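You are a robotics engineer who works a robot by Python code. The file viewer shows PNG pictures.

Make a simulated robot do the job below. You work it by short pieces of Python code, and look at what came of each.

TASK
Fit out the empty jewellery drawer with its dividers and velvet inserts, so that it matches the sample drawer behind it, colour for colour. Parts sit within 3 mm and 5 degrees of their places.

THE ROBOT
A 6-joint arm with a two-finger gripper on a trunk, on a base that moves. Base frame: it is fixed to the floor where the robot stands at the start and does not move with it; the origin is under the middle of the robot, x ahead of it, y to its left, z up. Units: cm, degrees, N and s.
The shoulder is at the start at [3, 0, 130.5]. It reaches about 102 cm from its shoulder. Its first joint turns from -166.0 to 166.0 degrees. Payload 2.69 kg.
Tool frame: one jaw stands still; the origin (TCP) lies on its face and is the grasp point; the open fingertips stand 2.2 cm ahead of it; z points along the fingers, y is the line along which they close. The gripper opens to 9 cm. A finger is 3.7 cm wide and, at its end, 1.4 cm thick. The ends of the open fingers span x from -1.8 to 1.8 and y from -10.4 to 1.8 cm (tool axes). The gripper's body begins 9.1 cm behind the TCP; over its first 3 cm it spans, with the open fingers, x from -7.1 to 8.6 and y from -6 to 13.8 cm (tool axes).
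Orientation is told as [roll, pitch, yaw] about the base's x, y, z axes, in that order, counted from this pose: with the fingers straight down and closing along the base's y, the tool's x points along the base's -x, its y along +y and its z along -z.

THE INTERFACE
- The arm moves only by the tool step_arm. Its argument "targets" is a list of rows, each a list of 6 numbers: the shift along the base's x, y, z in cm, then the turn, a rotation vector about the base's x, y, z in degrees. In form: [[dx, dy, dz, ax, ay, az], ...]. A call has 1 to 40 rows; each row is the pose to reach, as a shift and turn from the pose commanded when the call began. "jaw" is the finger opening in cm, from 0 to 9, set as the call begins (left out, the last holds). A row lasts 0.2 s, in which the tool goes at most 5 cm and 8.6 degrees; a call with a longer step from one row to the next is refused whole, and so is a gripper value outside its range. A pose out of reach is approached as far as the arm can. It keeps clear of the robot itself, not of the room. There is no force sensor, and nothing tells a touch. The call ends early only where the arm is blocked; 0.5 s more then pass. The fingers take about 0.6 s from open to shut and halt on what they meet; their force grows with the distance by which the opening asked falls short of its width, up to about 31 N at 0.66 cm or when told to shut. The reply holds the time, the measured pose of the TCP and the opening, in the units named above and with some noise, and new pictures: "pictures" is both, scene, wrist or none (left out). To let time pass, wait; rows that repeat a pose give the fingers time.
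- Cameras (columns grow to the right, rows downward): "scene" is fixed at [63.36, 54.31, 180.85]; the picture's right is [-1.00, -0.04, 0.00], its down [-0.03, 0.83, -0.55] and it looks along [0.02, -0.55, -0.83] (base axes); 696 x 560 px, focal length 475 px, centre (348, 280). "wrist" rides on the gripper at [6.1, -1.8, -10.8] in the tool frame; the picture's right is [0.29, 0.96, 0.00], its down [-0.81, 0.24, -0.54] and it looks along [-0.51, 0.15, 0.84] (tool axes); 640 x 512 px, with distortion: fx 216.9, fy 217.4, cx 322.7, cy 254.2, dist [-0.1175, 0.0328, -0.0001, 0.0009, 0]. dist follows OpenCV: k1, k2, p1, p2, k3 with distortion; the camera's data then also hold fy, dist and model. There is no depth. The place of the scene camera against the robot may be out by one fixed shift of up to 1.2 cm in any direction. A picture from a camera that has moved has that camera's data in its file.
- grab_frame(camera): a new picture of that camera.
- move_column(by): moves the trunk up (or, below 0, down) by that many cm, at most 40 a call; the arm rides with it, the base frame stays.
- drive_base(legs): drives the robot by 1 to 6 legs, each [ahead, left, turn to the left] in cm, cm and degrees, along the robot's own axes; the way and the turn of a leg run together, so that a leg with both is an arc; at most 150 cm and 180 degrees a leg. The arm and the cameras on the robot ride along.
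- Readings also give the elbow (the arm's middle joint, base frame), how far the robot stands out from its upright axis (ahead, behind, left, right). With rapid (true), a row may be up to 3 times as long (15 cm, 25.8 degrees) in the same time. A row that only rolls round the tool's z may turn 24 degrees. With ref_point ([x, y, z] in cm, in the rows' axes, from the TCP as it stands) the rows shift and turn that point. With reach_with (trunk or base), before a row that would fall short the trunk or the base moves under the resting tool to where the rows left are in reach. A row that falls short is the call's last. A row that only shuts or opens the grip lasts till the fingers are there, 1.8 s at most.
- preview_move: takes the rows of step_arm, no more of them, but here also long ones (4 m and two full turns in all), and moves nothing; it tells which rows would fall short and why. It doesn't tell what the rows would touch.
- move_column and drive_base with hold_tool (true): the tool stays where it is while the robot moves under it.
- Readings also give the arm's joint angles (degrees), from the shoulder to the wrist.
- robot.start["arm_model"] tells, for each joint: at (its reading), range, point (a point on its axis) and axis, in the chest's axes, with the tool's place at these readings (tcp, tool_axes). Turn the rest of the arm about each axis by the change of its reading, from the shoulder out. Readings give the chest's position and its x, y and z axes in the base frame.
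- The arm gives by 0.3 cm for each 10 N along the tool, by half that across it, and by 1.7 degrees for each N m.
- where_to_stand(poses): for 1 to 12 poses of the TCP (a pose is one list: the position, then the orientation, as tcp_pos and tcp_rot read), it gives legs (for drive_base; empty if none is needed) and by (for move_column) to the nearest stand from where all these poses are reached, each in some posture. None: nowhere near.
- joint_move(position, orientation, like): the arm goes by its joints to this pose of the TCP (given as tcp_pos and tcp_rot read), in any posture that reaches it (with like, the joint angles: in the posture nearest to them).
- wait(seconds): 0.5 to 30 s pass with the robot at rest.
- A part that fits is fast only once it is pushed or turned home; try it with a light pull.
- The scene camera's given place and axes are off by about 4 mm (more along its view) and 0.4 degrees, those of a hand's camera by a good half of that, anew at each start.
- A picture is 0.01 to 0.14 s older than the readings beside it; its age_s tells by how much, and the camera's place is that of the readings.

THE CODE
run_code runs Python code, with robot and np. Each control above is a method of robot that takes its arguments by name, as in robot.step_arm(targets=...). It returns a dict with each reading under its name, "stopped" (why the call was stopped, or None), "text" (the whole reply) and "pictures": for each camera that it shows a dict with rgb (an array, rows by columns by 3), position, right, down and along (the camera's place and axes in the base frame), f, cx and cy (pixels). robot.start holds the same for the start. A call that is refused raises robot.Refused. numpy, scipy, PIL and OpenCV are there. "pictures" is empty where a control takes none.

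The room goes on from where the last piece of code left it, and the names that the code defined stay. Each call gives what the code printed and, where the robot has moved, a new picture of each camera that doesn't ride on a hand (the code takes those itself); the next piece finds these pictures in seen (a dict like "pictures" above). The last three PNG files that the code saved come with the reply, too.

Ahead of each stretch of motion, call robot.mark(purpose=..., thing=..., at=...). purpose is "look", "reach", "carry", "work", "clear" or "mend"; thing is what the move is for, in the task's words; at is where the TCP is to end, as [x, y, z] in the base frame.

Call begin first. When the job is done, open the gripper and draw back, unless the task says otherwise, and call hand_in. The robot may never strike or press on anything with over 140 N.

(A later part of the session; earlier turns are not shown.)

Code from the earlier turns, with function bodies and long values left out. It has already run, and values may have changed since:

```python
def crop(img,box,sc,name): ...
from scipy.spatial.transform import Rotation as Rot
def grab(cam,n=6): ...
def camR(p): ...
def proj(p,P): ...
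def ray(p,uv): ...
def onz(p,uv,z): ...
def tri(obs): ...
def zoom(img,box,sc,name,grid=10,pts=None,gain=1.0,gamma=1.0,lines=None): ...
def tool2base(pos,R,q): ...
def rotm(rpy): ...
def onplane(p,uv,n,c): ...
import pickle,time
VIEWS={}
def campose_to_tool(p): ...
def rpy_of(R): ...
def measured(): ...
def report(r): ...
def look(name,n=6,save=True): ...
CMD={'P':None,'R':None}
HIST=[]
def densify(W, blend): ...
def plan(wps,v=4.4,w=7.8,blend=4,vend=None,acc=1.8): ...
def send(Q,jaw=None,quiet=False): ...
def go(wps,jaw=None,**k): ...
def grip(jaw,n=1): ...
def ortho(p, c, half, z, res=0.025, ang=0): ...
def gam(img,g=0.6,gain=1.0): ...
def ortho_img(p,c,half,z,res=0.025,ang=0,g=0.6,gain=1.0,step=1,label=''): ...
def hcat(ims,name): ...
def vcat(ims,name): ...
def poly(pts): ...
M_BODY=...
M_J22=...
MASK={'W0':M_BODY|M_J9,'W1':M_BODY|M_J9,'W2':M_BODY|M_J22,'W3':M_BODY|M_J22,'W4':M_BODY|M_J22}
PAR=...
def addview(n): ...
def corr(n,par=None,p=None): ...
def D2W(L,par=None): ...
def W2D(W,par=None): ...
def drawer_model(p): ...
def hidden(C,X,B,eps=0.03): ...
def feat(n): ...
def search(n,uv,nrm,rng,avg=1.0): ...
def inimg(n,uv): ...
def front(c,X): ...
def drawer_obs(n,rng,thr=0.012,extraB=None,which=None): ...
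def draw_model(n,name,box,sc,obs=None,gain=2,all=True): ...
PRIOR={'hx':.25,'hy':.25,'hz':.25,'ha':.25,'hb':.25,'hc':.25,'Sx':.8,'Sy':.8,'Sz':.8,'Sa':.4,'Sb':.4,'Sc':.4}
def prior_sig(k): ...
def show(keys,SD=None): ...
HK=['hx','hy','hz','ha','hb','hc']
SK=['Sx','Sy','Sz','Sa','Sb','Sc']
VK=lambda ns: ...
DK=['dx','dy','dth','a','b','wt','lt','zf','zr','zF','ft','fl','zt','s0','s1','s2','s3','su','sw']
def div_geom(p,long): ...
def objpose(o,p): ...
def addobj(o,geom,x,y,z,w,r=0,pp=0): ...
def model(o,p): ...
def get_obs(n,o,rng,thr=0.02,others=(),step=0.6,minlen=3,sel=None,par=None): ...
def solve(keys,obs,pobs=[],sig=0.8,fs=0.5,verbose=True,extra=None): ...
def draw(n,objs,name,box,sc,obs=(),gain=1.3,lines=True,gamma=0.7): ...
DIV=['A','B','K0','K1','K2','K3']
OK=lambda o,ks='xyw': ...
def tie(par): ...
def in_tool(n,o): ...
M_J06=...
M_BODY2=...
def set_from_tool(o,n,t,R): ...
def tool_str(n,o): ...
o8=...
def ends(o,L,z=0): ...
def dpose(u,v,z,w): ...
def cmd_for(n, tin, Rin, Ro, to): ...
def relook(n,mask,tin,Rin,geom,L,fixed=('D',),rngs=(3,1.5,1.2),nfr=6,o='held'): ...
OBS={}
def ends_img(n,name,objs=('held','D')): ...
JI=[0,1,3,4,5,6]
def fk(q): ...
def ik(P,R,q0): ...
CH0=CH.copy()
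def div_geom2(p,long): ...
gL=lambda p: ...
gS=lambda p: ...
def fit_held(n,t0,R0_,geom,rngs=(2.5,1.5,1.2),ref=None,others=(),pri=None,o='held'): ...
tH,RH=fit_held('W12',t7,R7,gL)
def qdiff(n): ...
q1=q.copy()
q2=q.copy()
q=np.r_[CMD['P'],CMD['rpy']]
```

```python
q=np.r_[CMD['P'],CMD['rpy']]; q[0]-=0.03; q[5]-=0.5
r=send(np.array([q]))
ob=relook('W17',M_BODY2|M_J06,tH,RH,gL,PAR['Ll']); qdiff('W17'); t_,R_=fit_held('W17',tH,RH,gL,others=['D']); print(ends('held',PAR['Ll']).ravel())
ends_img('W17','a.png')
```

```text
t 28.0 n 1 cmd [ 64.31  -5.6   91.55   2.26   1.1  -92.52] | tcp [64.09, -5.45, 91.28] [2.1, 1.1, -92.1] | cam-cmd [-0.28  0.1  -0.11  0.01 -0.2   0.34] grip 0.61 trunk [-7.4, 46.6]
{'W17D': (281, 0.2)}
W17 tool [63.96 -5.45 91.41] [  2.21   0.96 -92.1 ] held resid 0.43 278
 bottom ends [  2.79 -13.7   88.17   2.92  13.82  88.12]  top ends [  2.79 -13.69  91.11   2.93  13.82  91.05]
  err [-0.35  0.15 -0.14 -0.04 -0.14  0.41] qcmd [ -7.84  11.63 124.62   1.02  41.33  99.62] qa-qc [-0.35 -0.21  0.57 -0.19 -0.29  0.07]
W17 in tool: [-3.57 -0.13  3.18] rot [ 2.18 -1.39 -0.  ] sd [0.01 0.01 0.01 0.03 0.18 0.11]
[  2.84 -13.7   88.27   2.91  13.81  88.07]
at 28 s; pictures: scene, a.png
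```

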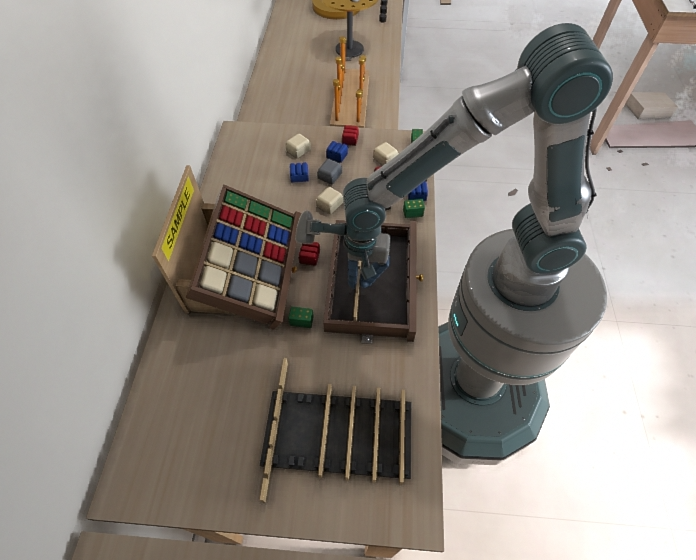

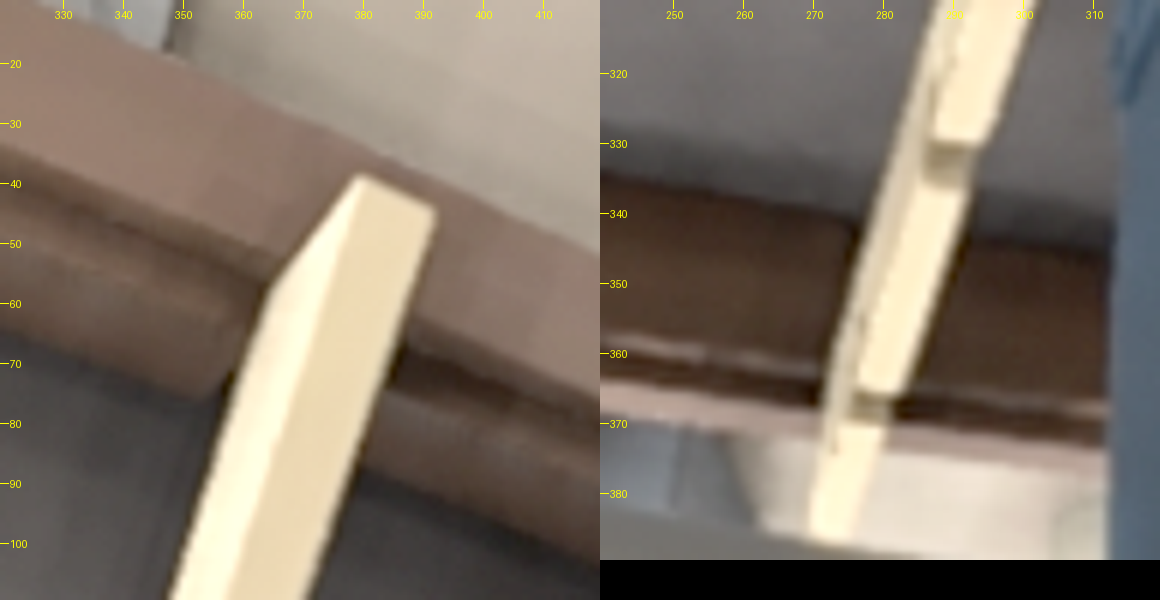

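```python
q=np.r_[CMD['P'],CMD['rpy']]; q[5]+=0.35; q[4]+=0.35; q[1]-=0.05; q[0]+=0.0
Q=np.array([q-[0,0,dz,0,0,0] for dz in (0.4,1.1,1.8,2.4,2.85)])
r=send(Q)
ob=relook('W18',M_BODY2|M_J06,t_,R_,gL,PAR['Ll']); qdiff('W18'); t_,R_=fit_held('W18',t_,R_,gL,others=['D']); print(ends('held',PAR['Ll']).ravel())
zoom(VIEWS['W18']['rgb'],(120,0,520,400),3,'a.png',gamma=0.6,gain=1.5)
```

```text
t 29.2 n 5 cmd [ 64.31  -5.65  88.7    2.26   1.45 -92.17] | tcp [64.0, -5.44, 88.7] [1.8, 1.3, -92.0] | cam-cmd [-0.29  0.06  0.01 -0.16 -0.35  0.02] grip 0.61 trunk [-7.4, 46.6]
{'W18D': (204, 0.27)}
W18 tool [63.99 -5.48 88.72] [  2.08   1.23 -92.08] held resid 0.15 266
 bottom ends [  2.87 -13.72  85.5    2.92  13.8   85.43]  top ends [  2.88 -13.71  88.44   2.93  13.8   88.36]
  err [-0.32  0.17  0.03 -0.18 -0.21  0.09] qcmd [ -7.56  14.56 126.2    1.74  36.77  98.37] qa-qc [-0.4  -0.27  0.34 -0.33  0.13  0.56]
W18 in tool: [-3.58 -0.14  3.17] rot [ 2.1  -1.29  0.01] sd [0.01 0.01 0.01 0.03 0.18 0.1 ]
[  2.86 -13.73  85.48   2.92  13.78  85.46]
at 29 s; pictures: scene, a.png
```

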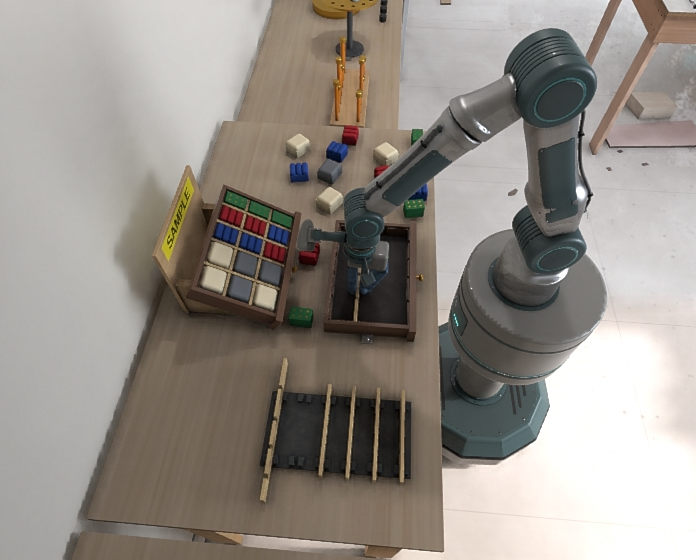

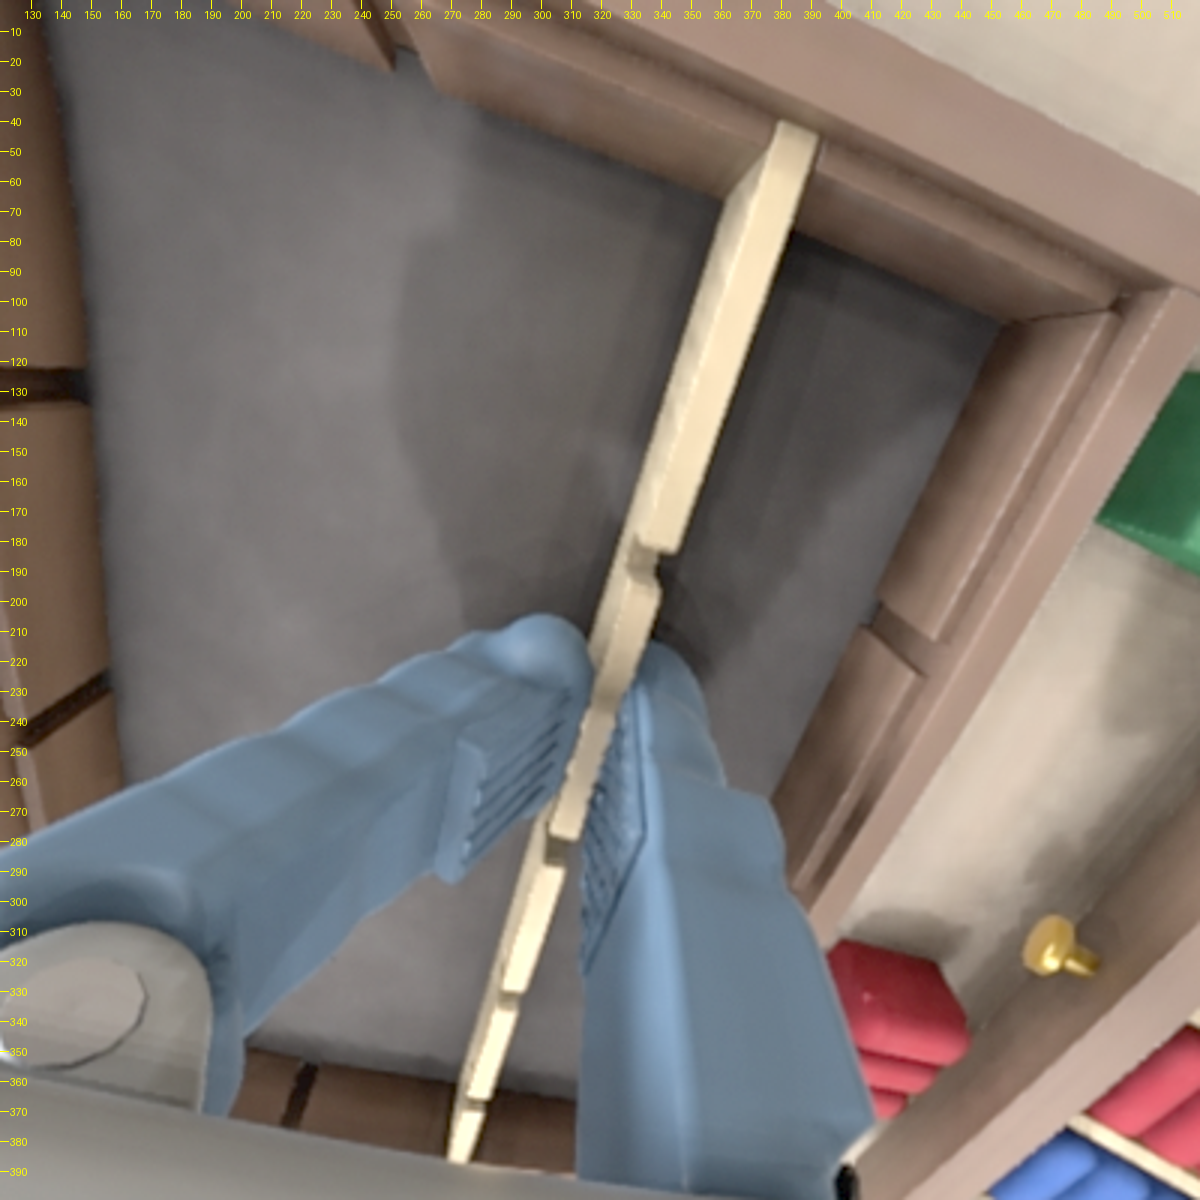

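```python
robot.mark(purpose='work',thing='long divider',at=[64.0,-5.5,88.6])
q=np.r_[CMD['P'],CMD['rpy']]; q[2]-=0.3
r=send(np.array([q]))
ob=relook('W19',M_BODY2|M_J06,t_,R_,gL,PAR['Ll']); t_,R_=fit_held('W19',t_,R_,gL,others=['D']); print(ends('held',PAR['Ll']).ravel())
Sc=corr('S0')
print(tri([(Sc,(282,321.3)),(corr('W2'),(495,298.3)),(corr('W3'),(519,247))]))
print(tri([(Sc,(189.5,287)),(corr('W2'),(490.3,411))]))
print(tri([(Sc,(300.5,212.5)),(corr('W2'),(308,309))]))
print(onz(Sc,[(223,184)],97.5))
```

```text
t 29.5 n 1 cmd [ 64.31  -5.65  88.4    2.26   1.45 -92.17] | tcp [64.0, -5.44, 88.69] [2.0, 1.3, -91.9] | cam-cmd [-0.29  0.07  0.31 -0.1  -0.33  0.03] grip 0.61 trunk [-7.4, 46.6]
{'W19D': (205, 0.26)}
W19 tool [63.98 -5.48 88.72] [  2.14   1.26 -92.05] held resid 0.11 265
 bottom ends [  2.87 -13.72  85.48   2.91  13.79  85.46]  top ends [  2.87 -13.72  88.41   2.91  13.79  88.39]
W19 in tool: [-3.58 -0.14  3.17] rot [ 2.16 -1.31  0.02] sd [0.01 0.01 0.01 0.03 0.18 0.1 ]
[  2.87 -13.72  85.48   2.91  13.79  85.46]
(array([80.02,  5.96, 89.69]), [array([-0.09, -0.04]), array([0.29, 0.15]), array([-0.57, -0.22])])
(array([97.7 ,  4.39, 99.54]), [array([0.28, 0.46]), array([-0.24,  0.58])])
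(array([ 78.93, -25.35,  88.84]), [array([1.02, 2.04]), array([-1.93,  2.89])])
[[ 97.34 -26.64  97.5 ]]
at 30 s; pictures: scene
```

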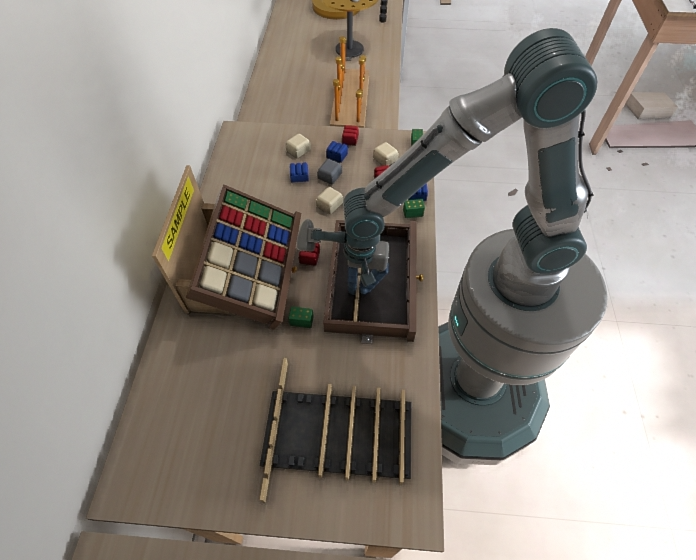

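```python
addobj('LB',gL,*D2W([PAR['su'],0,PAR['zf']+0.06])[0],90+PAR['dth'])
RIN_P=Rot.from_rotvec([2.4,0,0.1],degrees=True).as_matrix()@np.diag([1,-1,-1])
RIN_N=Rot.from_rotvec([2.4,0,0.1],degrees=True).as_matrix()@np.diag([-1,1,-1])
def tool_for(Ro,to,tin,Rin,near):
    Rt=Ro@Rin.T; P=to-Rt@np.array(tin); rp=rpy_of(Rt); rp[2]+=360*np.round((near-rp[2])/360); return np.r_[P,rp],Rt
tinA=np.array([-3.5,-0.17,3.27])
g,Rt=tool_for(*objpose('A',PAR),tinA,RIN_N,-92); print(g)
robot.mark(purpose='clear',thing='long divider',at=[64.2,-5.5,93])
q=np.r_[CMD['P'],CMD['rpy']]; q[2]+=0.3
r=send(np.array([q]),jaw=2.2)
robot.mark(purpose='reach',thing='second long divider',at=[float(x) for x in g[:3]])
pre=g.copy(); pre[:3]+=Rt[:,1]*0.5+[0.1,0,3.6]
a=q.copy(); a[0]+=0.35; a[2]+=0.6
b=a.copy(); b[2]=94.5; b[4]=0.5
c=pre.copy(); c[2]=94.5; c[1]-=2; c[0]-=0.8
r=go([a,b,c,pre],blend=[0.3,3,2])
def view(n,mask,objs,rngs=(3,1.5,1.2),nfr=6,occl=()):
    look(n,nfr,save=False); MASK[n]=mask; addview(n)
    for rng in rngs:
        ob=[get_obs(n,f,rng,thr=0.012 if f=='D' else 0.04,others=list(objs)+list(occl)) for f in objs]; SD=solve(VK([n]),ob,verbose=(rng==rngs[-1]))
    OBS[n]=ob; C=corr(n); print(n,'tool',C['toolP'],rpy_of(C['toolR']),'err',np.r_[C['toolP'],rpy_of(C['toolR'])]-HIST[-1]['cmd']); return ob
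RACK=['A','K0','K1','K2','K3']
ob=view('W20',M_BODY|M_J22,RACK)
draw('W20',RACK,'a.png',(0,0,640,400),2,ob)
```

```text
[ 79.37  30.88  88.42   2.4   -0.   -91.96]
t 30.3 n 1 cmd [ 64.31  -5.65  88.7    2.26   1.45 -92.17] | tcp [64.17, -5.34, 88.51] [1.9, 1.3, -92.0] | cam-cmd [-0.17  0.14 -0.03 -0.17 -0.35  0.08] grip 2.23 trunk [-7.4, 46.6]
t 33.8 n 13 cmd [ 79.97  30.86  92.04   2.4   -0.   -91.96] | tcp [79.6, 31.22, 92.0] [2.3, 0.1, -92.2] | cam-cmd [-0.29  0.29 -0.13  0.11 -0.07 -0.17] grip 2.23 trunk [-7.4, 46.6]
{'W20A': (180, 0.13), 'W20K0': (45, 0.16), 'W20K1': (72, 0.15), 'W20K2': (62, 0.2), 'W20K3': (12, 0.16)}
W20 tool [79.66 31.11 91.84] [  2.52  -0.03 -92.05] err [-0.31  0.25 -0.2   0.12 -0.03 -0.1 ]
at 34 s; pictures: scene, a.png
```

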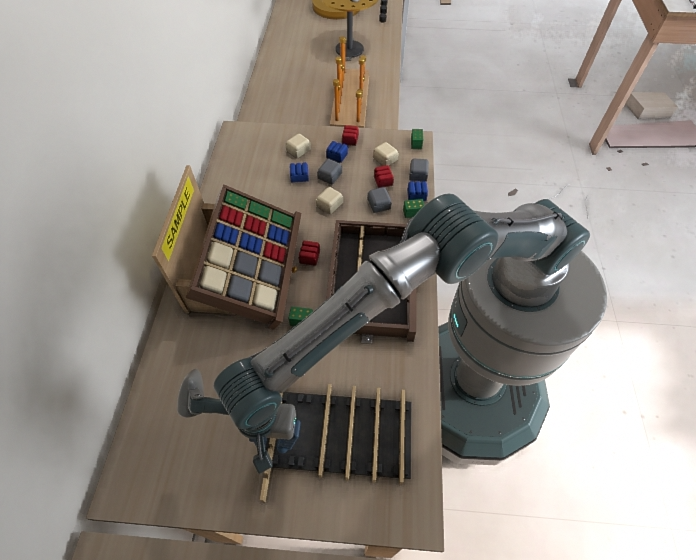

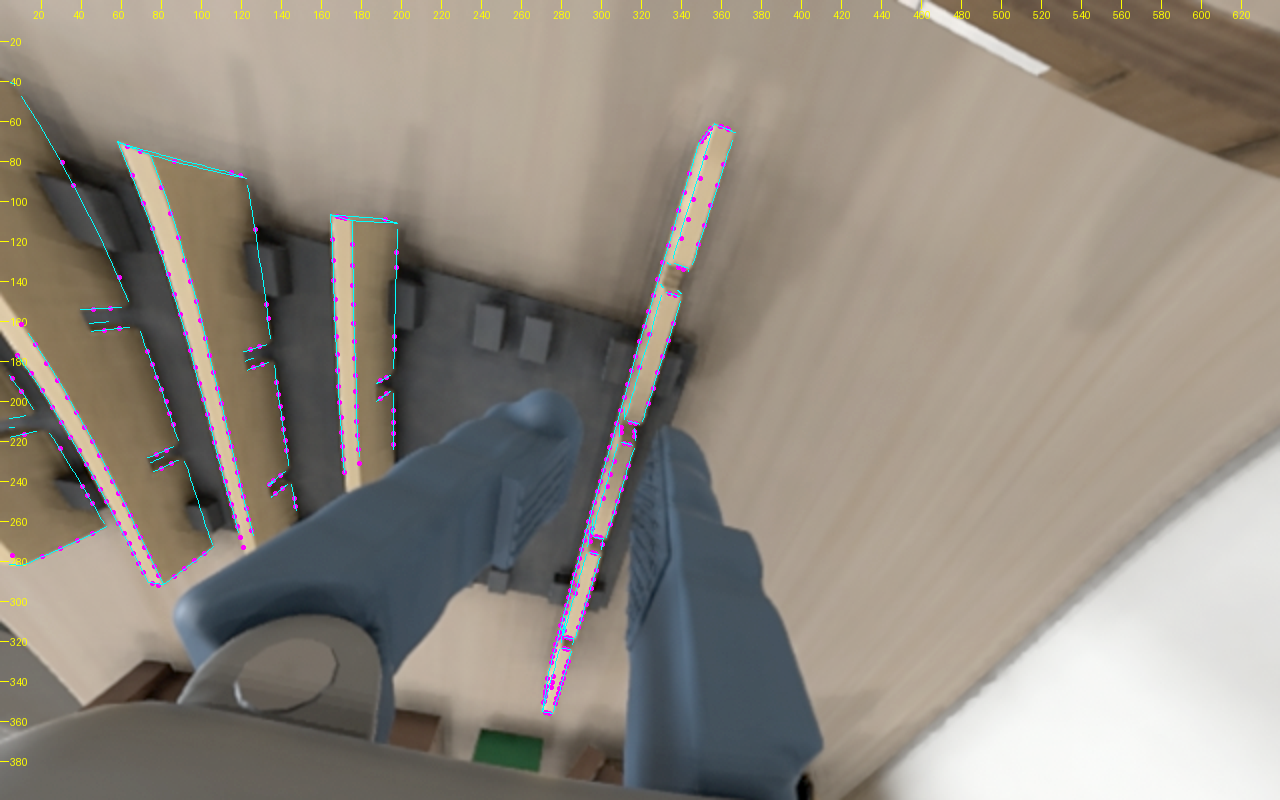

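```python
q=cmd_for('W20',tinA+[0,-0.03,0],RIN_N,*objpose('A',PAR)); print(q)
a=q.copy(); a[2]+=1.6; a[0]+=0.25
r=go([a,q],blend=0.7,v=2.2)
r=grip(0)
ob=view('W21',M_BODY2|M_J06,['K0','K1','K2'])
tH,RH=fit_held('W21',tinA,RIN_N,gL); show(OK('held','xyzwrp')); show(OK('A','xyzwrp'))
draw('W21',['held','K0','K1','K2'],'a.png',(0,0,640,400),2,ob)
```

```text
[ 79.71  30.63  88.61   2.28   0.03 -91.86]
t 34.9 n 3 cmd [ 79.71  30.63  88.61   2.28   0.03 -91.86] | tcp [79.66, 30.91, 88.48] [2.4, 0.2, -92.0] | cam-cmd [-0.13  0.29 -0.04  0.21 -0.1  -0.27] grip 2.23 trunk [-7.4, 46.6]
t 35.7 n 1 cmd [ 79.71  30.63  88.61   2.28   0.03 -91.86] | tcp [79.62, 30.91, 88.51] [2.3, 0.1, -91.9] | cam-cmd [-0.17  0.29 -0.    0.04 -0.12 -0.06] grip 0.59 trunk [-7.4, 46.6]
{'W21K0': (47, 0.23), 'W21K1': (62, 0.24), 'W21K2': (33, 0.16)}
W21 tool [79.49 30.81 88.49] [  2.37  -0.01 -91.83] err [-0.22  0.19 -0.12  0.08 -0.03  0.03]
W21 in tool: [-3.45 -0.25  3.33] rot [ 3.9  -0.11  0.18] sd [0.01 0.01 0.01 0.03 0.19 0.12]
heldx=79.271 heldy=27.367 heldz=85.150 heldw=-92.016 heldr=-1.531 heldp=-0.115
Ax=79.219 Ay=27.382 Az=85.142 Aw=267.942 Ar=0.000 Ap=0.000
at 36 s; pictures: scene, a.png
```

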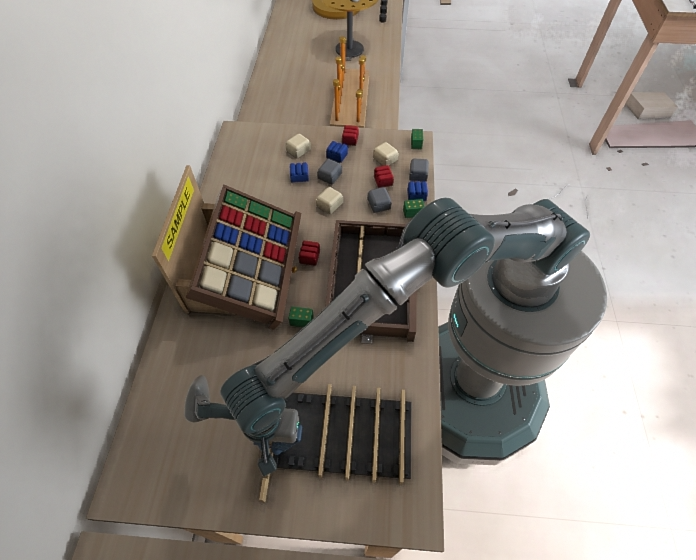

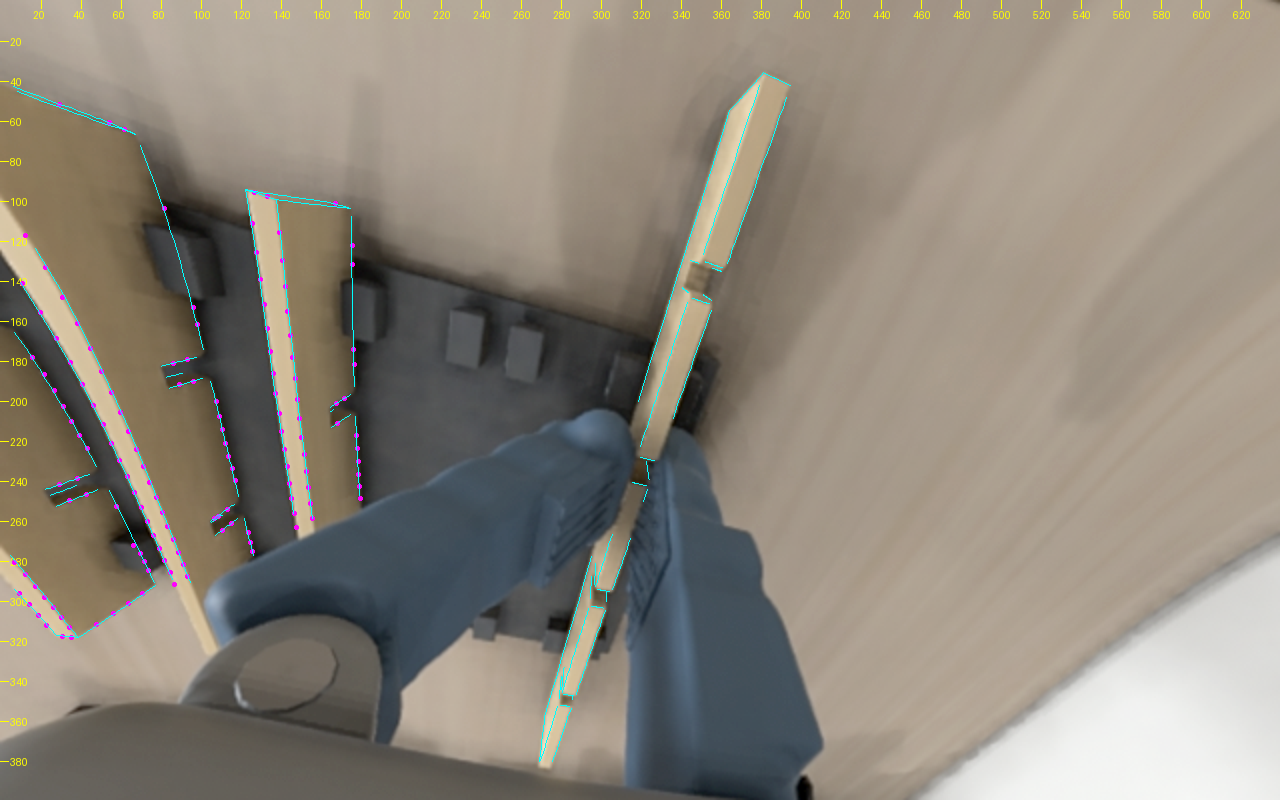

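```python
def sample_clear(Pw):
    x,y,z=Pw.T; top=90.3+np.clip(x-79,0,20)*0.577; top=np.where(x>98,112,top)
    dx=np.maximum(0,78-x); dy=np.maximum(0,np.maximum(y-7,-27.5-y)); dz=np.maximum(0,(z-top)*0.87)
    return np.sqrt(dx**2+dy**2+dz**2).min()
BODY=np.array([[x,y,z] for x in(-7.1,0,8.6) for y in(-6,4,13.8) for z in(-9.1,-12)]+[[x,y,2.2] for x in(-1.8,1.8) for y in(1.8,-6)])
def check(Q,extra=None):
    pts=BODY if extra is None else np.vstack([BODY,extra])
    return min(sample_clear(q[:3]+pts@rotm(q[3:]).T) for q in Q)
def preview(Q):
    R0c=rotm(CMD['rpy']); Q=Q[np.unique(np.linspace(0,len(Q)-1,min(len(Q),30)).round().astype(int))]
    return robot.preview_move(targets=[[*map(float,x[:3]-CMD['P']),*map(float,Rot.from_matrix(rotm(x[3:])@R0c.T).as_rotvec(degrees=True))] for x in Q])['text']
ERR_D=np.array([-0.32,0.15,-0.05,0,0,0])
h,Rt=tool_for(*dpose(-PAR['su'],0,89.6,90),tH,RH,88); h=h-ERR_D; print(h)
q=np.r_[CMD['P'],CMD['rpy']]; a=q.copy(); a[2]=95.5
m=np.array([69,15,98,3,0,-10]); b=h.copy(); b[2]+=2.5; b[1]+=1
Q=plan([a,m,b,h],blend=[4,12,1.5])
held=np.array([[l,0,0] for l in np.linspace(-13.8,13.8,9)])@RH.T+tH
print(len(Q),check(Q,held),preview(Q)); print(Q[:8])
robot.mark(purpose='carry',thing='second long divider',at=[float(h[0]),float(h[1]),88.7])
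if check(Q,held)>2.5:
    r=send(Q)
    ob=relook('W22',M_BODY2|M_J06,tH,RH,gL,PAR['Ll'],fixed=('D','LB'),rngs=(8,5,3,1.5,1.2)); qdiff('W22')
    draw('W22',['held','D','LB'],'a.png',(0,0,640,400),2,ob,gain=2,gamma=0.6)
```

```text
[ 58.2  -12.41  93.     3.9    0.11  88.2 ]
27 2.333001907031143 would fall short: row 26, 27 (row 26: joint 6 at its end (1 is at the shoulder); short by 0.5 cm and 102.0 degrees; another posture of the arm reaches the last pose; with reach_with the robot looks for a place from which the rows are in reach)
[[ 79.71  30.63  90.45   2.28   0.03 -91.86]
 [ 79.42  30.21  93.92   2.3    0.03 -89.66]
 [ 78.42  28.75  95.56   2.37   0.03 -82.03]
 [ 77.43  27.29  96.03   2.44   0.02 -74.4 ]
 [ 76.43  25.84  96.27   2.5    0.02 -66.77]
 [ 75.43  24.38  96.5    2.57   0.02 -59.14]
 [ 74.43  22.92  96.73   2.64   0.01 -51.52]
 [ 73.44  21.44  96.95   2.7    0.01 -43.89]]
at 36 s; pictures: scene
```

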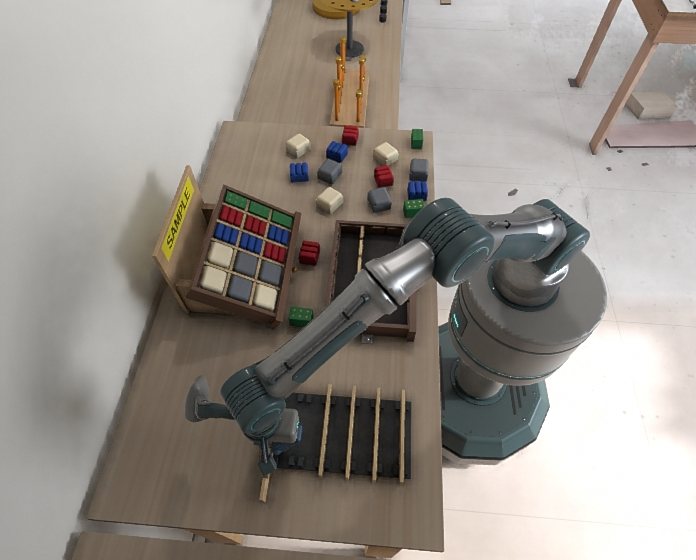

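```python
def mkrows(q):
    R0c=rotm(CMD['rpy']); rows=[]; prev=np.zeros(3)
    for x in q:
        rv=Rot.from_matrix(rotm(x[3:])@R0c.T).as_rotvec(degrees=True); n=np.linalg.norm(rv)
        if n>1:
            alt=rv*(1-360/n)
            if np.linalg.norm(alt-prev)<np.linalg.norm(rv-prev): rv=alt
        prev=rv; rows.append([float(round(a,4)) for a in (*(x[:3]-CMD['P']),*rv)])
    return rows
def preview(Q): return robot.preview_move(targets=mkrows(Q[:40]))['text']
def send(Q,jaw=None,quiet=False):
    r=None; assert len(Q)<=40
    kw={} if jaw is None else {'jaw':float(jaw)}
    r=robot.step_arm(targets=mkrows(Q),**kw)
    CMD['P']=Q[-1][:3].copy(); CMD['rpy']=Q[-1][3:].copy()
    P,R=measured(); rp=rpy_of(R)
    HIST.append(dict(cmd=np.r_[CMD['P'],CMD['rpy']],tcp=np.r_[r['tcp_pos'],r['tcp_rot']],cam=np.r_[P,rp],grip=r['grip_width'],j=r['joint angles'],t=r['clock']))
    e=(HIST[-1]['cam']+HIST[-1]['tcp'])/2-HIST[-1]['cmd']; e[5]=(rp[2]-CMD['rpy'][2]+180)%360-180; HIST[-1]['e']=e
    if not quiet: print('t',r['clock'],'n',len(Q),'cmd',HIST[-1]['cmd'],'| read-cmd',e,'grip',r['grip_width'],'trunk',r['trunk travel left (down, up)'][0])
    if r['stopped'] or 'short' in r['text']: print('STOPPED',r['text']); raise RuntimeError('stopped')
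    return r
m=np.array([66,17,98.5,3,0,-10])
Q=plan([a,m,b,h],blend=[4,12,1.5]); pv=preview(Q)
print(len(Q),check(Q,held),pv)
if check(Q,held)>2.5 and 'every' in pv:
    r=send(Q)
    ob=relook('W22',M_BODY2|M_J06,tH,RH,gL,PAR['Ll'],fixed=('D','LB'),rngs=(8,5,3,1.5,1.2)); qdiff('W22')
    draw('W22',['held','D','LB'],'a.png',(0,0,640,400),2,ob,gain=2,gamma=0.6)
```

```text
27 3.369275404659693 every row is in reach
t 42.1 n 27 cmd [ 58.2  -12.41  93.     3.9    0.11  88.2 ] | read-cmd [-0.25  0.3   0.04 -0.01 -0.    0.13] grip 0.59 trunk -7.4
{'W22D': (290, 0.18), 'W22LB': (104, 0.43)}
W22 tool [ 58.37 -12.09  93.01] [ 3.84  0.08 88.37] held resid 0.63 250
 bottom ends [ -2.41 -13.57  89.66  -2.5   13.94  89.67]  top ends [ -2.42 -13.57  92.59  -2.5   13.94  92.6 ]
  err [ 0.17  0.32  0.01 -0.06 -0.02  0.17] qcmd [  1.32   5.52 130.02  -0.09  48.35 -89.44] qa-qc [-0.49  0.16 -0.23  0.06  0.01  0.28]
at 42 s; pictures: scene, a.png
```

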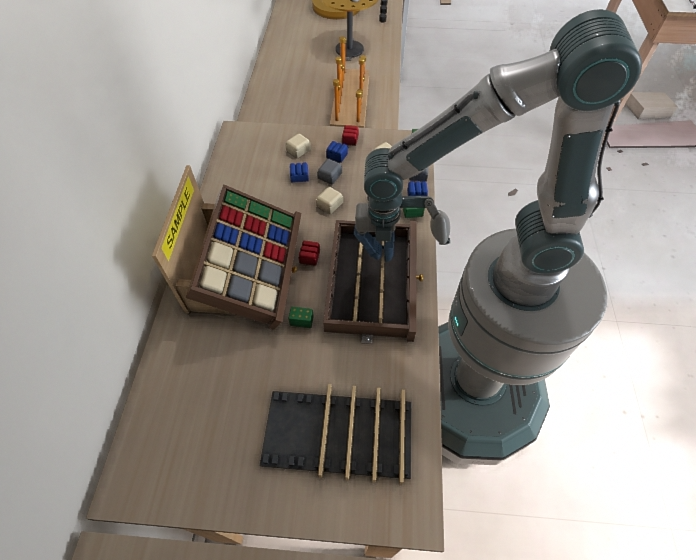

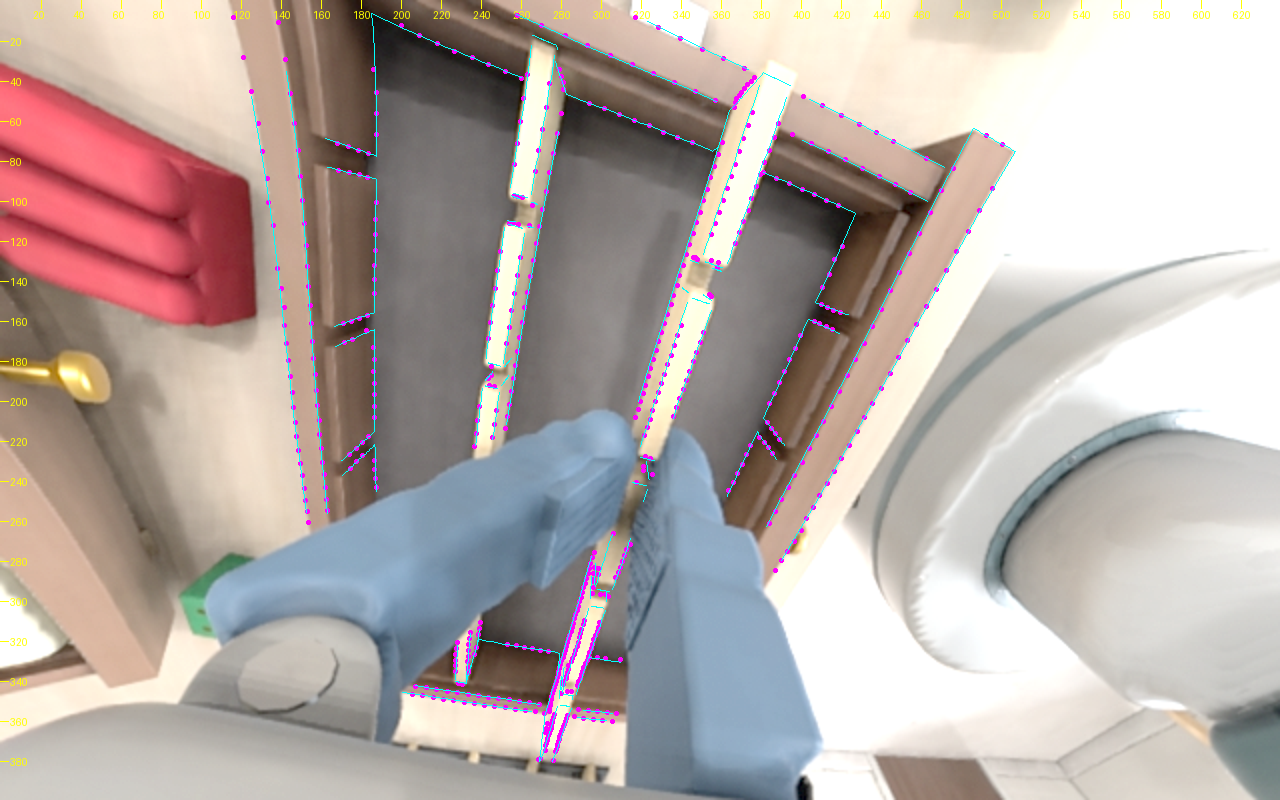

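```python
d=np.array([h['tcp']-h['cam'] for h in HIST]); print('tcp-cam mean',d.mean(0),'sd',d.std(0))
def fuse(n):
    p=VIEWS[n]
    if p.get('fused'): return
    P,R=campose_to_tool(p)
    for h in HIST:
        if np.linalg.norm(h['cam'][:3]-P)<1e-3:
            sh=(h['tcp'][:3]-P)/2; p['position']=p['position']+sh; p['fused']=True
            for k,s in zip('xyz',sh):
                if n+'_'+k in PAR: PAR[n+'_'+k]-=s
            return
for n in VIEWS:
    if n[0]=='W': fuse(n)
def prior_sig(k):
    if k in PRIOR: return PRIOR[k]
    if '_' in k and k.split('_')[0] in VIEWS: return 0.07 if k[-1] in 'xyz' else 0.1
    return None
old={k:PAR[k] for k in PAR}
t22,R22=fit_held('W22',tH,RH,gL,rngs=(6,4,2.5,1.5,1.2)); 
ns=['W1','W2','W3','W4','W5','W6','W8','W12','W14','W18','W20','W21','W22']
allobs=[get_obs(n,'D',1.3,thr=0.012) for n in ['W1','W2','W3','W4','S0']]+[get_obs(n,o,1.3,thr=0.04,others=DIV) for n in ['W2','W3','W4','W5','W6','S0'] for o in DIV]
allobs+=o8+OBS['W12']+OBS['W14']+OBS['W18']+OBS['W20']+OBS['W21']+OBS['W22'][:1]
t0=time.time()
SD=solve(DK+HK+SK+VK(ns)+[k for o in DIV for k in OK(o,'xyzw')]+['Ll','Ls','th','H','nw'],allobs,extra=tie,verbose=False)
print(time.time()-t0); show([k for k in SD if '_' not in k],SD)
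for n in ns: print(n,np.array([PAR[k] for k in VK([n])]))
```

```text
tcp-cam mean [ 0.03  0.1  -0.04 -0.16  0.14  0.09] sd [0.07 0.08 0.08 0.06 0.08 0.07]
W22 in tool: [-3.29 -0.19  3.34] rot [2.64 1.28 0.09] sd [0.01 0.01 0.02 0.03 0.18 0.1 ]
3.219608783721924
dx=60.757(0.03) dy=-8.962(0.03) dth=-1.916(0.06) a=8.881(0.01) b=13.871(0.02) wt=0.876(0.00) lt=0.381(0.01) zf=85.373(0.22) zr=88.969(0.22) zF=89.422(0.22) ft=1.511(0.01) fl=15.611(0.03) zt=84.521(0.22) s0=-9.713(0.01) s1=-4.435(0.01) s2=0.840(0.01) s3=7.314(0.01) su=2.946(0.01) sw=0.689(0.01) hx=0.491(0.04) hy=-0.035(0.04) hz=-0.130(0.22) ha=0.016(0.04) hb=0.117(0.04) hc=-0.091(0.06) Sx=-0.174(0.28) Sy=0.439(0.16) Sz=-0.466(0.26) Sa=-0.151(0.10) Sb=-0.066(0.16) Sc=0.253(0.06) Ax=79.032(0.05) Ay=27.473(0.05) Az=85.116(0.22) Aw=267.974(0.07) Bx=74.015(0.05) By=27.636(0.05) Bz=85.119(0.22) Bw=88.053(0.07) K0x=69.030(0.05) K0y=27.811(0.05) K0z=85.117(0.22) K0w=88.017(0.08) K1x=64.030(0.05) K1y=27.983(0.05) K1z=85.117(0.22) K1w=88.002(0.09) K2x=59.038(0.05) K2y=28.154(0.05) K2z=85.122(0.22) K2w=87.993(0.10) K3x=54.033(0.06) K3y=28.315(0.06) K3z=85.118(0.22) K3w=87.970(0.12) Ll=27.626(0.03) Ls=17.623(0.03) th=0.599(0.00) H=2.969(0.01) nw=0.698(0.01)
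W1 [-0.01  0.01 -0.03  0.12  0.05 -0.07]
W2 [-0.07  0.06  0.02  0.04 -0.08  0.  ]
W3 [ 0.05 -0.02  0.03 -0.05 -0.01 -0.04]
W4 [ 0.04 -0.07  0.02 -0.03 -0.03  0.05]
W5 [-0.06  0.01 -0.02 -0.12  0.07  0.  ]
W6 [ 0.07  0.02  0.04  0.02 -0.01 -0.02]
W8 [ 0.   -0.    0.05  0.04  0.06  0.02]
W12 [-0.08  0.05  0.05  0.03  0.1  -0.04]
W14 [ 0.04 -0.03 -0.02 -0.02  0.01  0.04]
W18 [-0.   -0.02  0.01  0.08  0.05  0.04]
W20 [ 0.04  0.01 -0.07 -0.   -0.01  0.01]
W21 [-0.06 -0.01 -0.05  0.04 -0.03  0.05]
W22 [ 0.05 -0.02 -0.03 -0.02  0.03 -0.01]
at 42 s; pictures: none, as the robot has not moved
```

```python
addobj('LB',gL,*D2W([PAR['su'],0,PAR['zf']+0.02])[0],90+PAR['dth'])
SD=solve(OK('LB','xyzw'),[get_obs('W22','LB',1.5,thr=0.04,others=['D','held'])]); print(ends('LB',PAR['Ll']).ravel())
t22=t22+[0,-0.22,0]
tH,RH=fit_held('W22',t22,R22,gL,rngs=(3,2,1.5,1.2)); print(ends('held',PAR['Ll']).ravel())
q=cmd_for('W22',tH,RH,*dpose(-PAR['su'],0,89.15,90)); q1=q.copy(); q1[2]+=0.4; print(q)
r=send(np.array([q1,q]))
def step_look(n,geom,L,fixed):
    global tH,RH
    ob=relook(n,M_BODY2|M_J06,tH,RH,geom,None,fixed=fixed)
    tH,RH=fit_held(n,tH,RH,geom,others=fixed); e=ends('held',L); print('  ENDS',e.ravel(),' top',ends('held',L,PAR['H']).ravel())
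    C=corr(n); print('  err',np.r_[C['toolP'],rpy_of(C['toolR'])]-HIST[-1]['cmd'])
    return e
e=step_look('W23',gL,PAR['Ll'],('D','LB'))
ends_img('W23','a.png')
```

```text
{'W22LB': (112, 0.14)}
[  2.96 -13.78  85.45   2.98  13.84  85.45]
W22 in tool: [-3.28 -0.4   3.4 ] rot [ 2.82  1.28 -0.  ] sd [0.01 0.01 0.02 0.03 0.17 0.1 ]
[ -2.42 -13.78  89.92  -2.56  13.84  89.28]
[ 57.66 -12.5   92.47   2.72  -1.21  87.92]
t 42.9 n 2 cmd [ 57.66 -12.5   92.47   2.72  -1.21  87.92] | read-cmd [-0.07  0.23  0.04  0.15 -0.07 -0.15] grip 0.59 trunk -7.4
{'W23D': (290, 0.13), 'W23LB': (107, 0.13)}
W23 tool [ 57.55 -12.19  92.5 ] [ 3.   -1.34 87.82] held resid 0.16 273
W23 in tool: [-3.27 -0.4   3.48] rot [ 2.85  1.71 -0.07] sd [0.01 0.01 0.02 0.03 0.17 0.1 ]
  ENDS [ -2.9  -13.8   89.17  -2.83  13.83  89.  ]  top [ -2.9  -13.78  92.14  -2.82  13.84  91.97]
  err [-0.11  0.31  0.03  0.27 -0.13 -0.1 ]
at 43 s; pictures: scene, a.png
```

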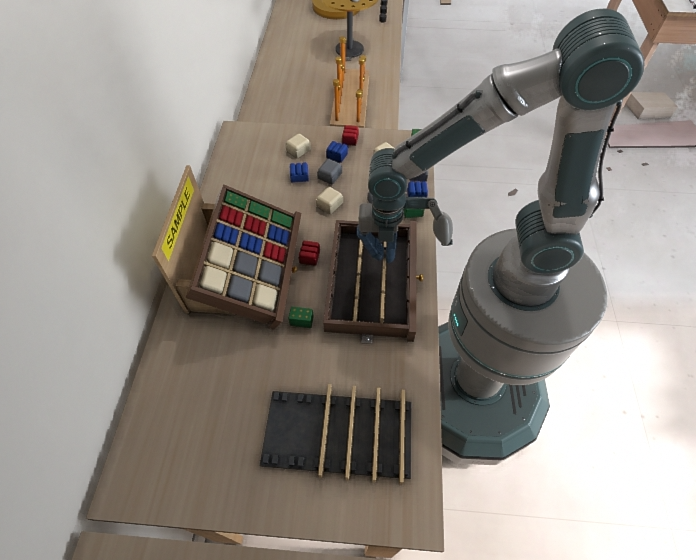

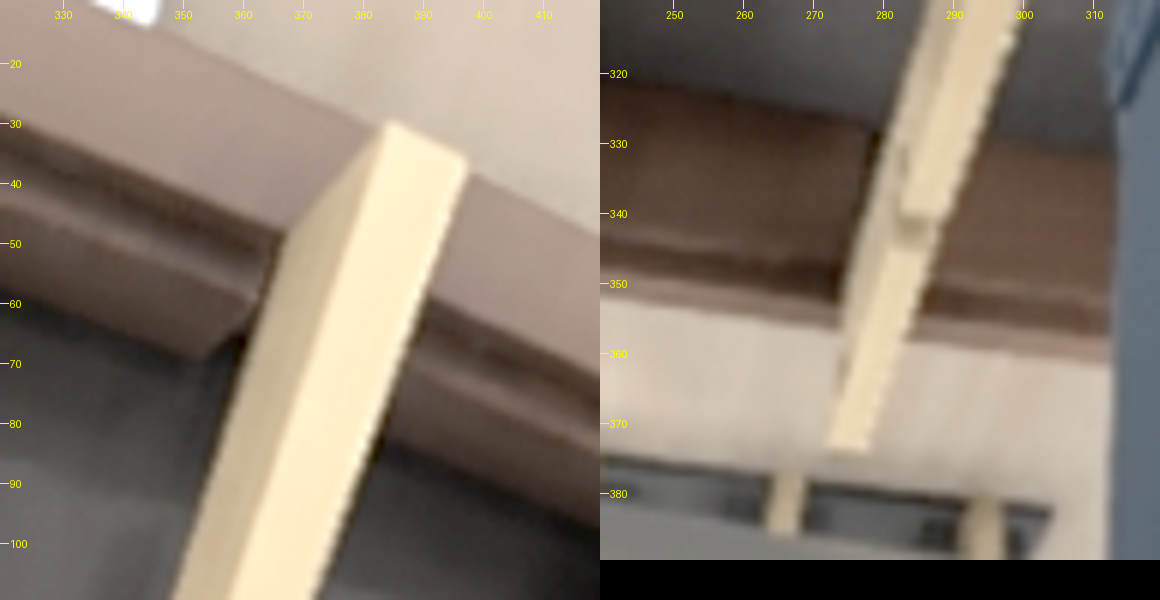

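```python
q=cmd_for('W23',tH,RH,*dpose(-PAR['su'],0,89.05,90)); q2=q.copy(); q2[2]-=0.75; q[2]-=0.2; print(q)
r=send(np.array([q,q2]))
e=step_look('W24',gL,PAR['Ll'],('D','LB'))
ends_img('W24','a.png')
```

```text
[ 57.58 -12.53  92.21   2.58  -1.58  88.08]
t 43.6 n 2 cmd [ 57.58 -12.53  91.66   2.58  -1.58  88.08] | read-cmd [-0.09  0.38 -0.12 -0.19 -0.31 -0.06] grip 0.59 trunk -7.4
{'W24D': (288, 0.14), 'W24LB': (105, 0.15)}
W24 tool [ 57.49 -12.18  91.61] [ 2.5  -1.96 88.03] held resid 0.27 278
W24 in tool: [-3.23 -0.39  3.67] rot [ 3.    2.99 -0.1 ] sd [0.01 0.01 0.01 0.03 0.17 0.1 ]
  ENDS [ -2.9  -13.79  88.29  -2.95  13.83  87.8 ]  top [ -2.93 -13.73  91.26  -2.97  13.89  90.77]
  err [-0.09  0.35 -0.05 -0.08 -0.39 -0.05]
at 44 s; pictures: scene, a.png
```

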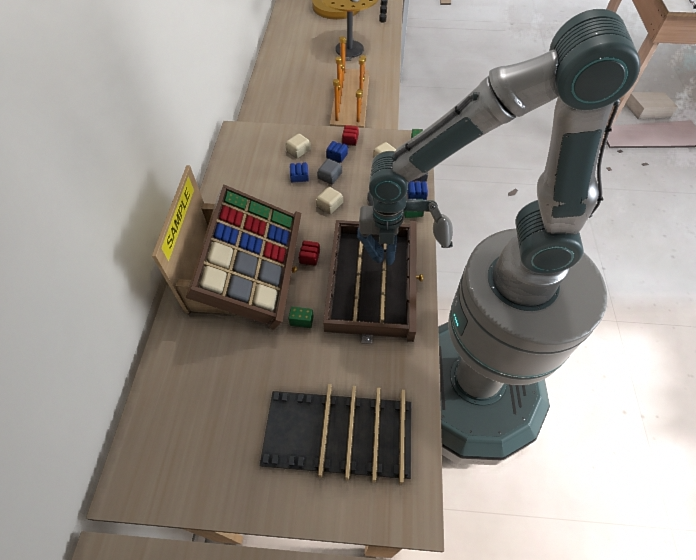

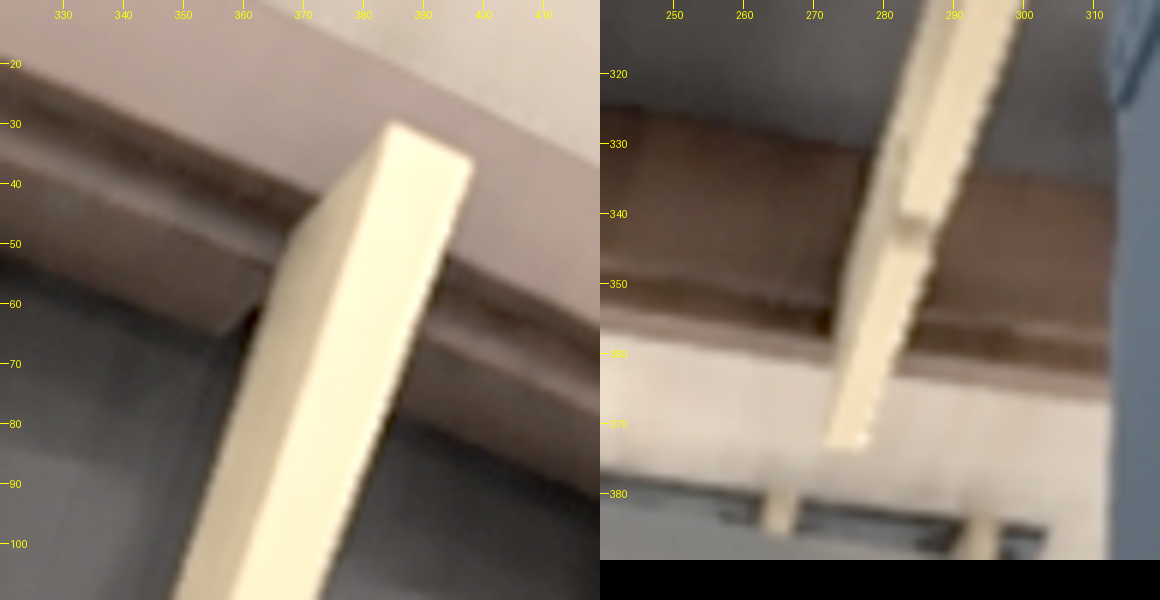

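```python
def held_score(n,o='held',others=()):
    oh=get_obs(n,o,1.5,thr=0.03,step=0.3,minlen=1.5,others=others); C=corr(n)
    E,_,R,t=model(o,PAR); X=E[oh['ei'],0]+(E[oh['ei'],1]-E[oh['ei'],0])*oh['tt'][:,None]; rr=((proj(C,X@R.T+t)-oh['uv'])*oh['nrm']).sum(1)
    return np.exp(-0.5*(rr/0.4)**2).sum()
def pitched(t,R,deg,piv=np.array([0,0,1.7])):
    dR=Rot.from_rotvec([0,deg,0],degrees=True).as_matrix(); return piv+dR@(t-piv),dR@R
for n in ['W22','W23','W24']:
    for dp in(-1.5,0,1,2):
        t_,R_=fit_held(n,*pitched(tH,RH,dp),gL,rngs=(2.5,2,1.5,1.2,1.2),others=['D']); print('   score',held_score(n,others=['D']))
t_,R_=fit_held('W24',tH,RH,gL,rngs=(2.5,2,1.5,1.2,1.2),others=['D']); print(ends('held',PAR['Ll']).ravel())
draw('W24',['held'],'a.png',(300,10,420,240),5,[],gain=1.2);draw('W24',['held'],'b.png',(250,230,350,390),7,[],gain=1.2)
```

```text
W22 in tool: [-3.23 -0.38  3.67] rot [ 2.95  3.03 -0.24] sd [0.01 0.01 0.01 0.03 0.17 0.1 ]
   score 246.4928566730268
W22 in tool: [-3.23 -0.38  3.67] rot [ 2.95  3.03 -0.24] sd [0.01 0.01 0.01 0.03 0.17 0.1 ]
   score 246.49288065691883
W22 in tool: [-3.23 -0.38  3.67] rot [ 2.95  3.03 -0.24] sd [0.01 0.01 0.01 0.03 0.17 0.1 ]
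   score 246.49288080221862
W22 in tool: [-3.23 -0.38  3.67] rot [ 2.95  3.03 -0.24] sd [0.01 0.01 0.01 0.03 0.17 0.1 ]
   score 246.4928566497515
W23 in tool: [-3.23 -0.38  3.67] rot [ 2.94  3.05 -0.25] sd [0.01 0.01 0.01 0.03 0.17 0.1 ]
   score 247.1642117303091
W23 in tool: [-3.23 -0.38  3.67] rot [ 2.94  3.05 -0.25] sd [0.01 0.01 0.01 0.03 0.17 0.1 ]
   score 247.1642119777583
W23 in tool: [-3.23 -0.38  3.67] rot [ 2.94  3.05 -0.25] sd [0.01 0.01 0.01 0.03 0.17 0.1 ]
   score 247.16421209177565
W23 in tool: [-3.23 -0.38  3.67] rot [ 2.94  3.05 -0.25] sd [0.01 0.01 0.01 0.03 0.17 0.1 ]
   score 247.1642009142937
W24 in tool: [-3.23 -0.39  3.67] rot [ 3.    2.99 -0.1 ] sd [0.01 0.01 0.01 0.03 0.17 0.1 ]
   score 245.79726161537985
W24 in tool: [-3.23 -0.39  3.67] rot [ 3.    2.99 -0.1 ] sd [0.01 0.01 0.01 0.03 0.17 0.1 ]
   score 245.7972610767211
W24 in tool: [-3.23 -0.39  3.67] rot [ 3.    2.99 -0.1 ] sd [0.01 0.01 0.01 0.03 0.17 0.1 ]
   score 245.79726102960169
W24 in tool: [-3.23 -0.39  3.67] rot [ 3.    2.99 -0.1 ] sd [0.01 0.01 0.01 0.03 0.17 0.1 ]
   score 245.79726155664832
W24 in tool: [-3.23 -0.39  3.67] rot [ 3.    2.99 -0.1 ] sd [0.01 0.01 0.01 0.03 0.17 0.1 ]
[ -2.9  -13.79  88.29  -2.95  13.83  87.8 ]
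at 44 s; pictures: a.png, b.png
```

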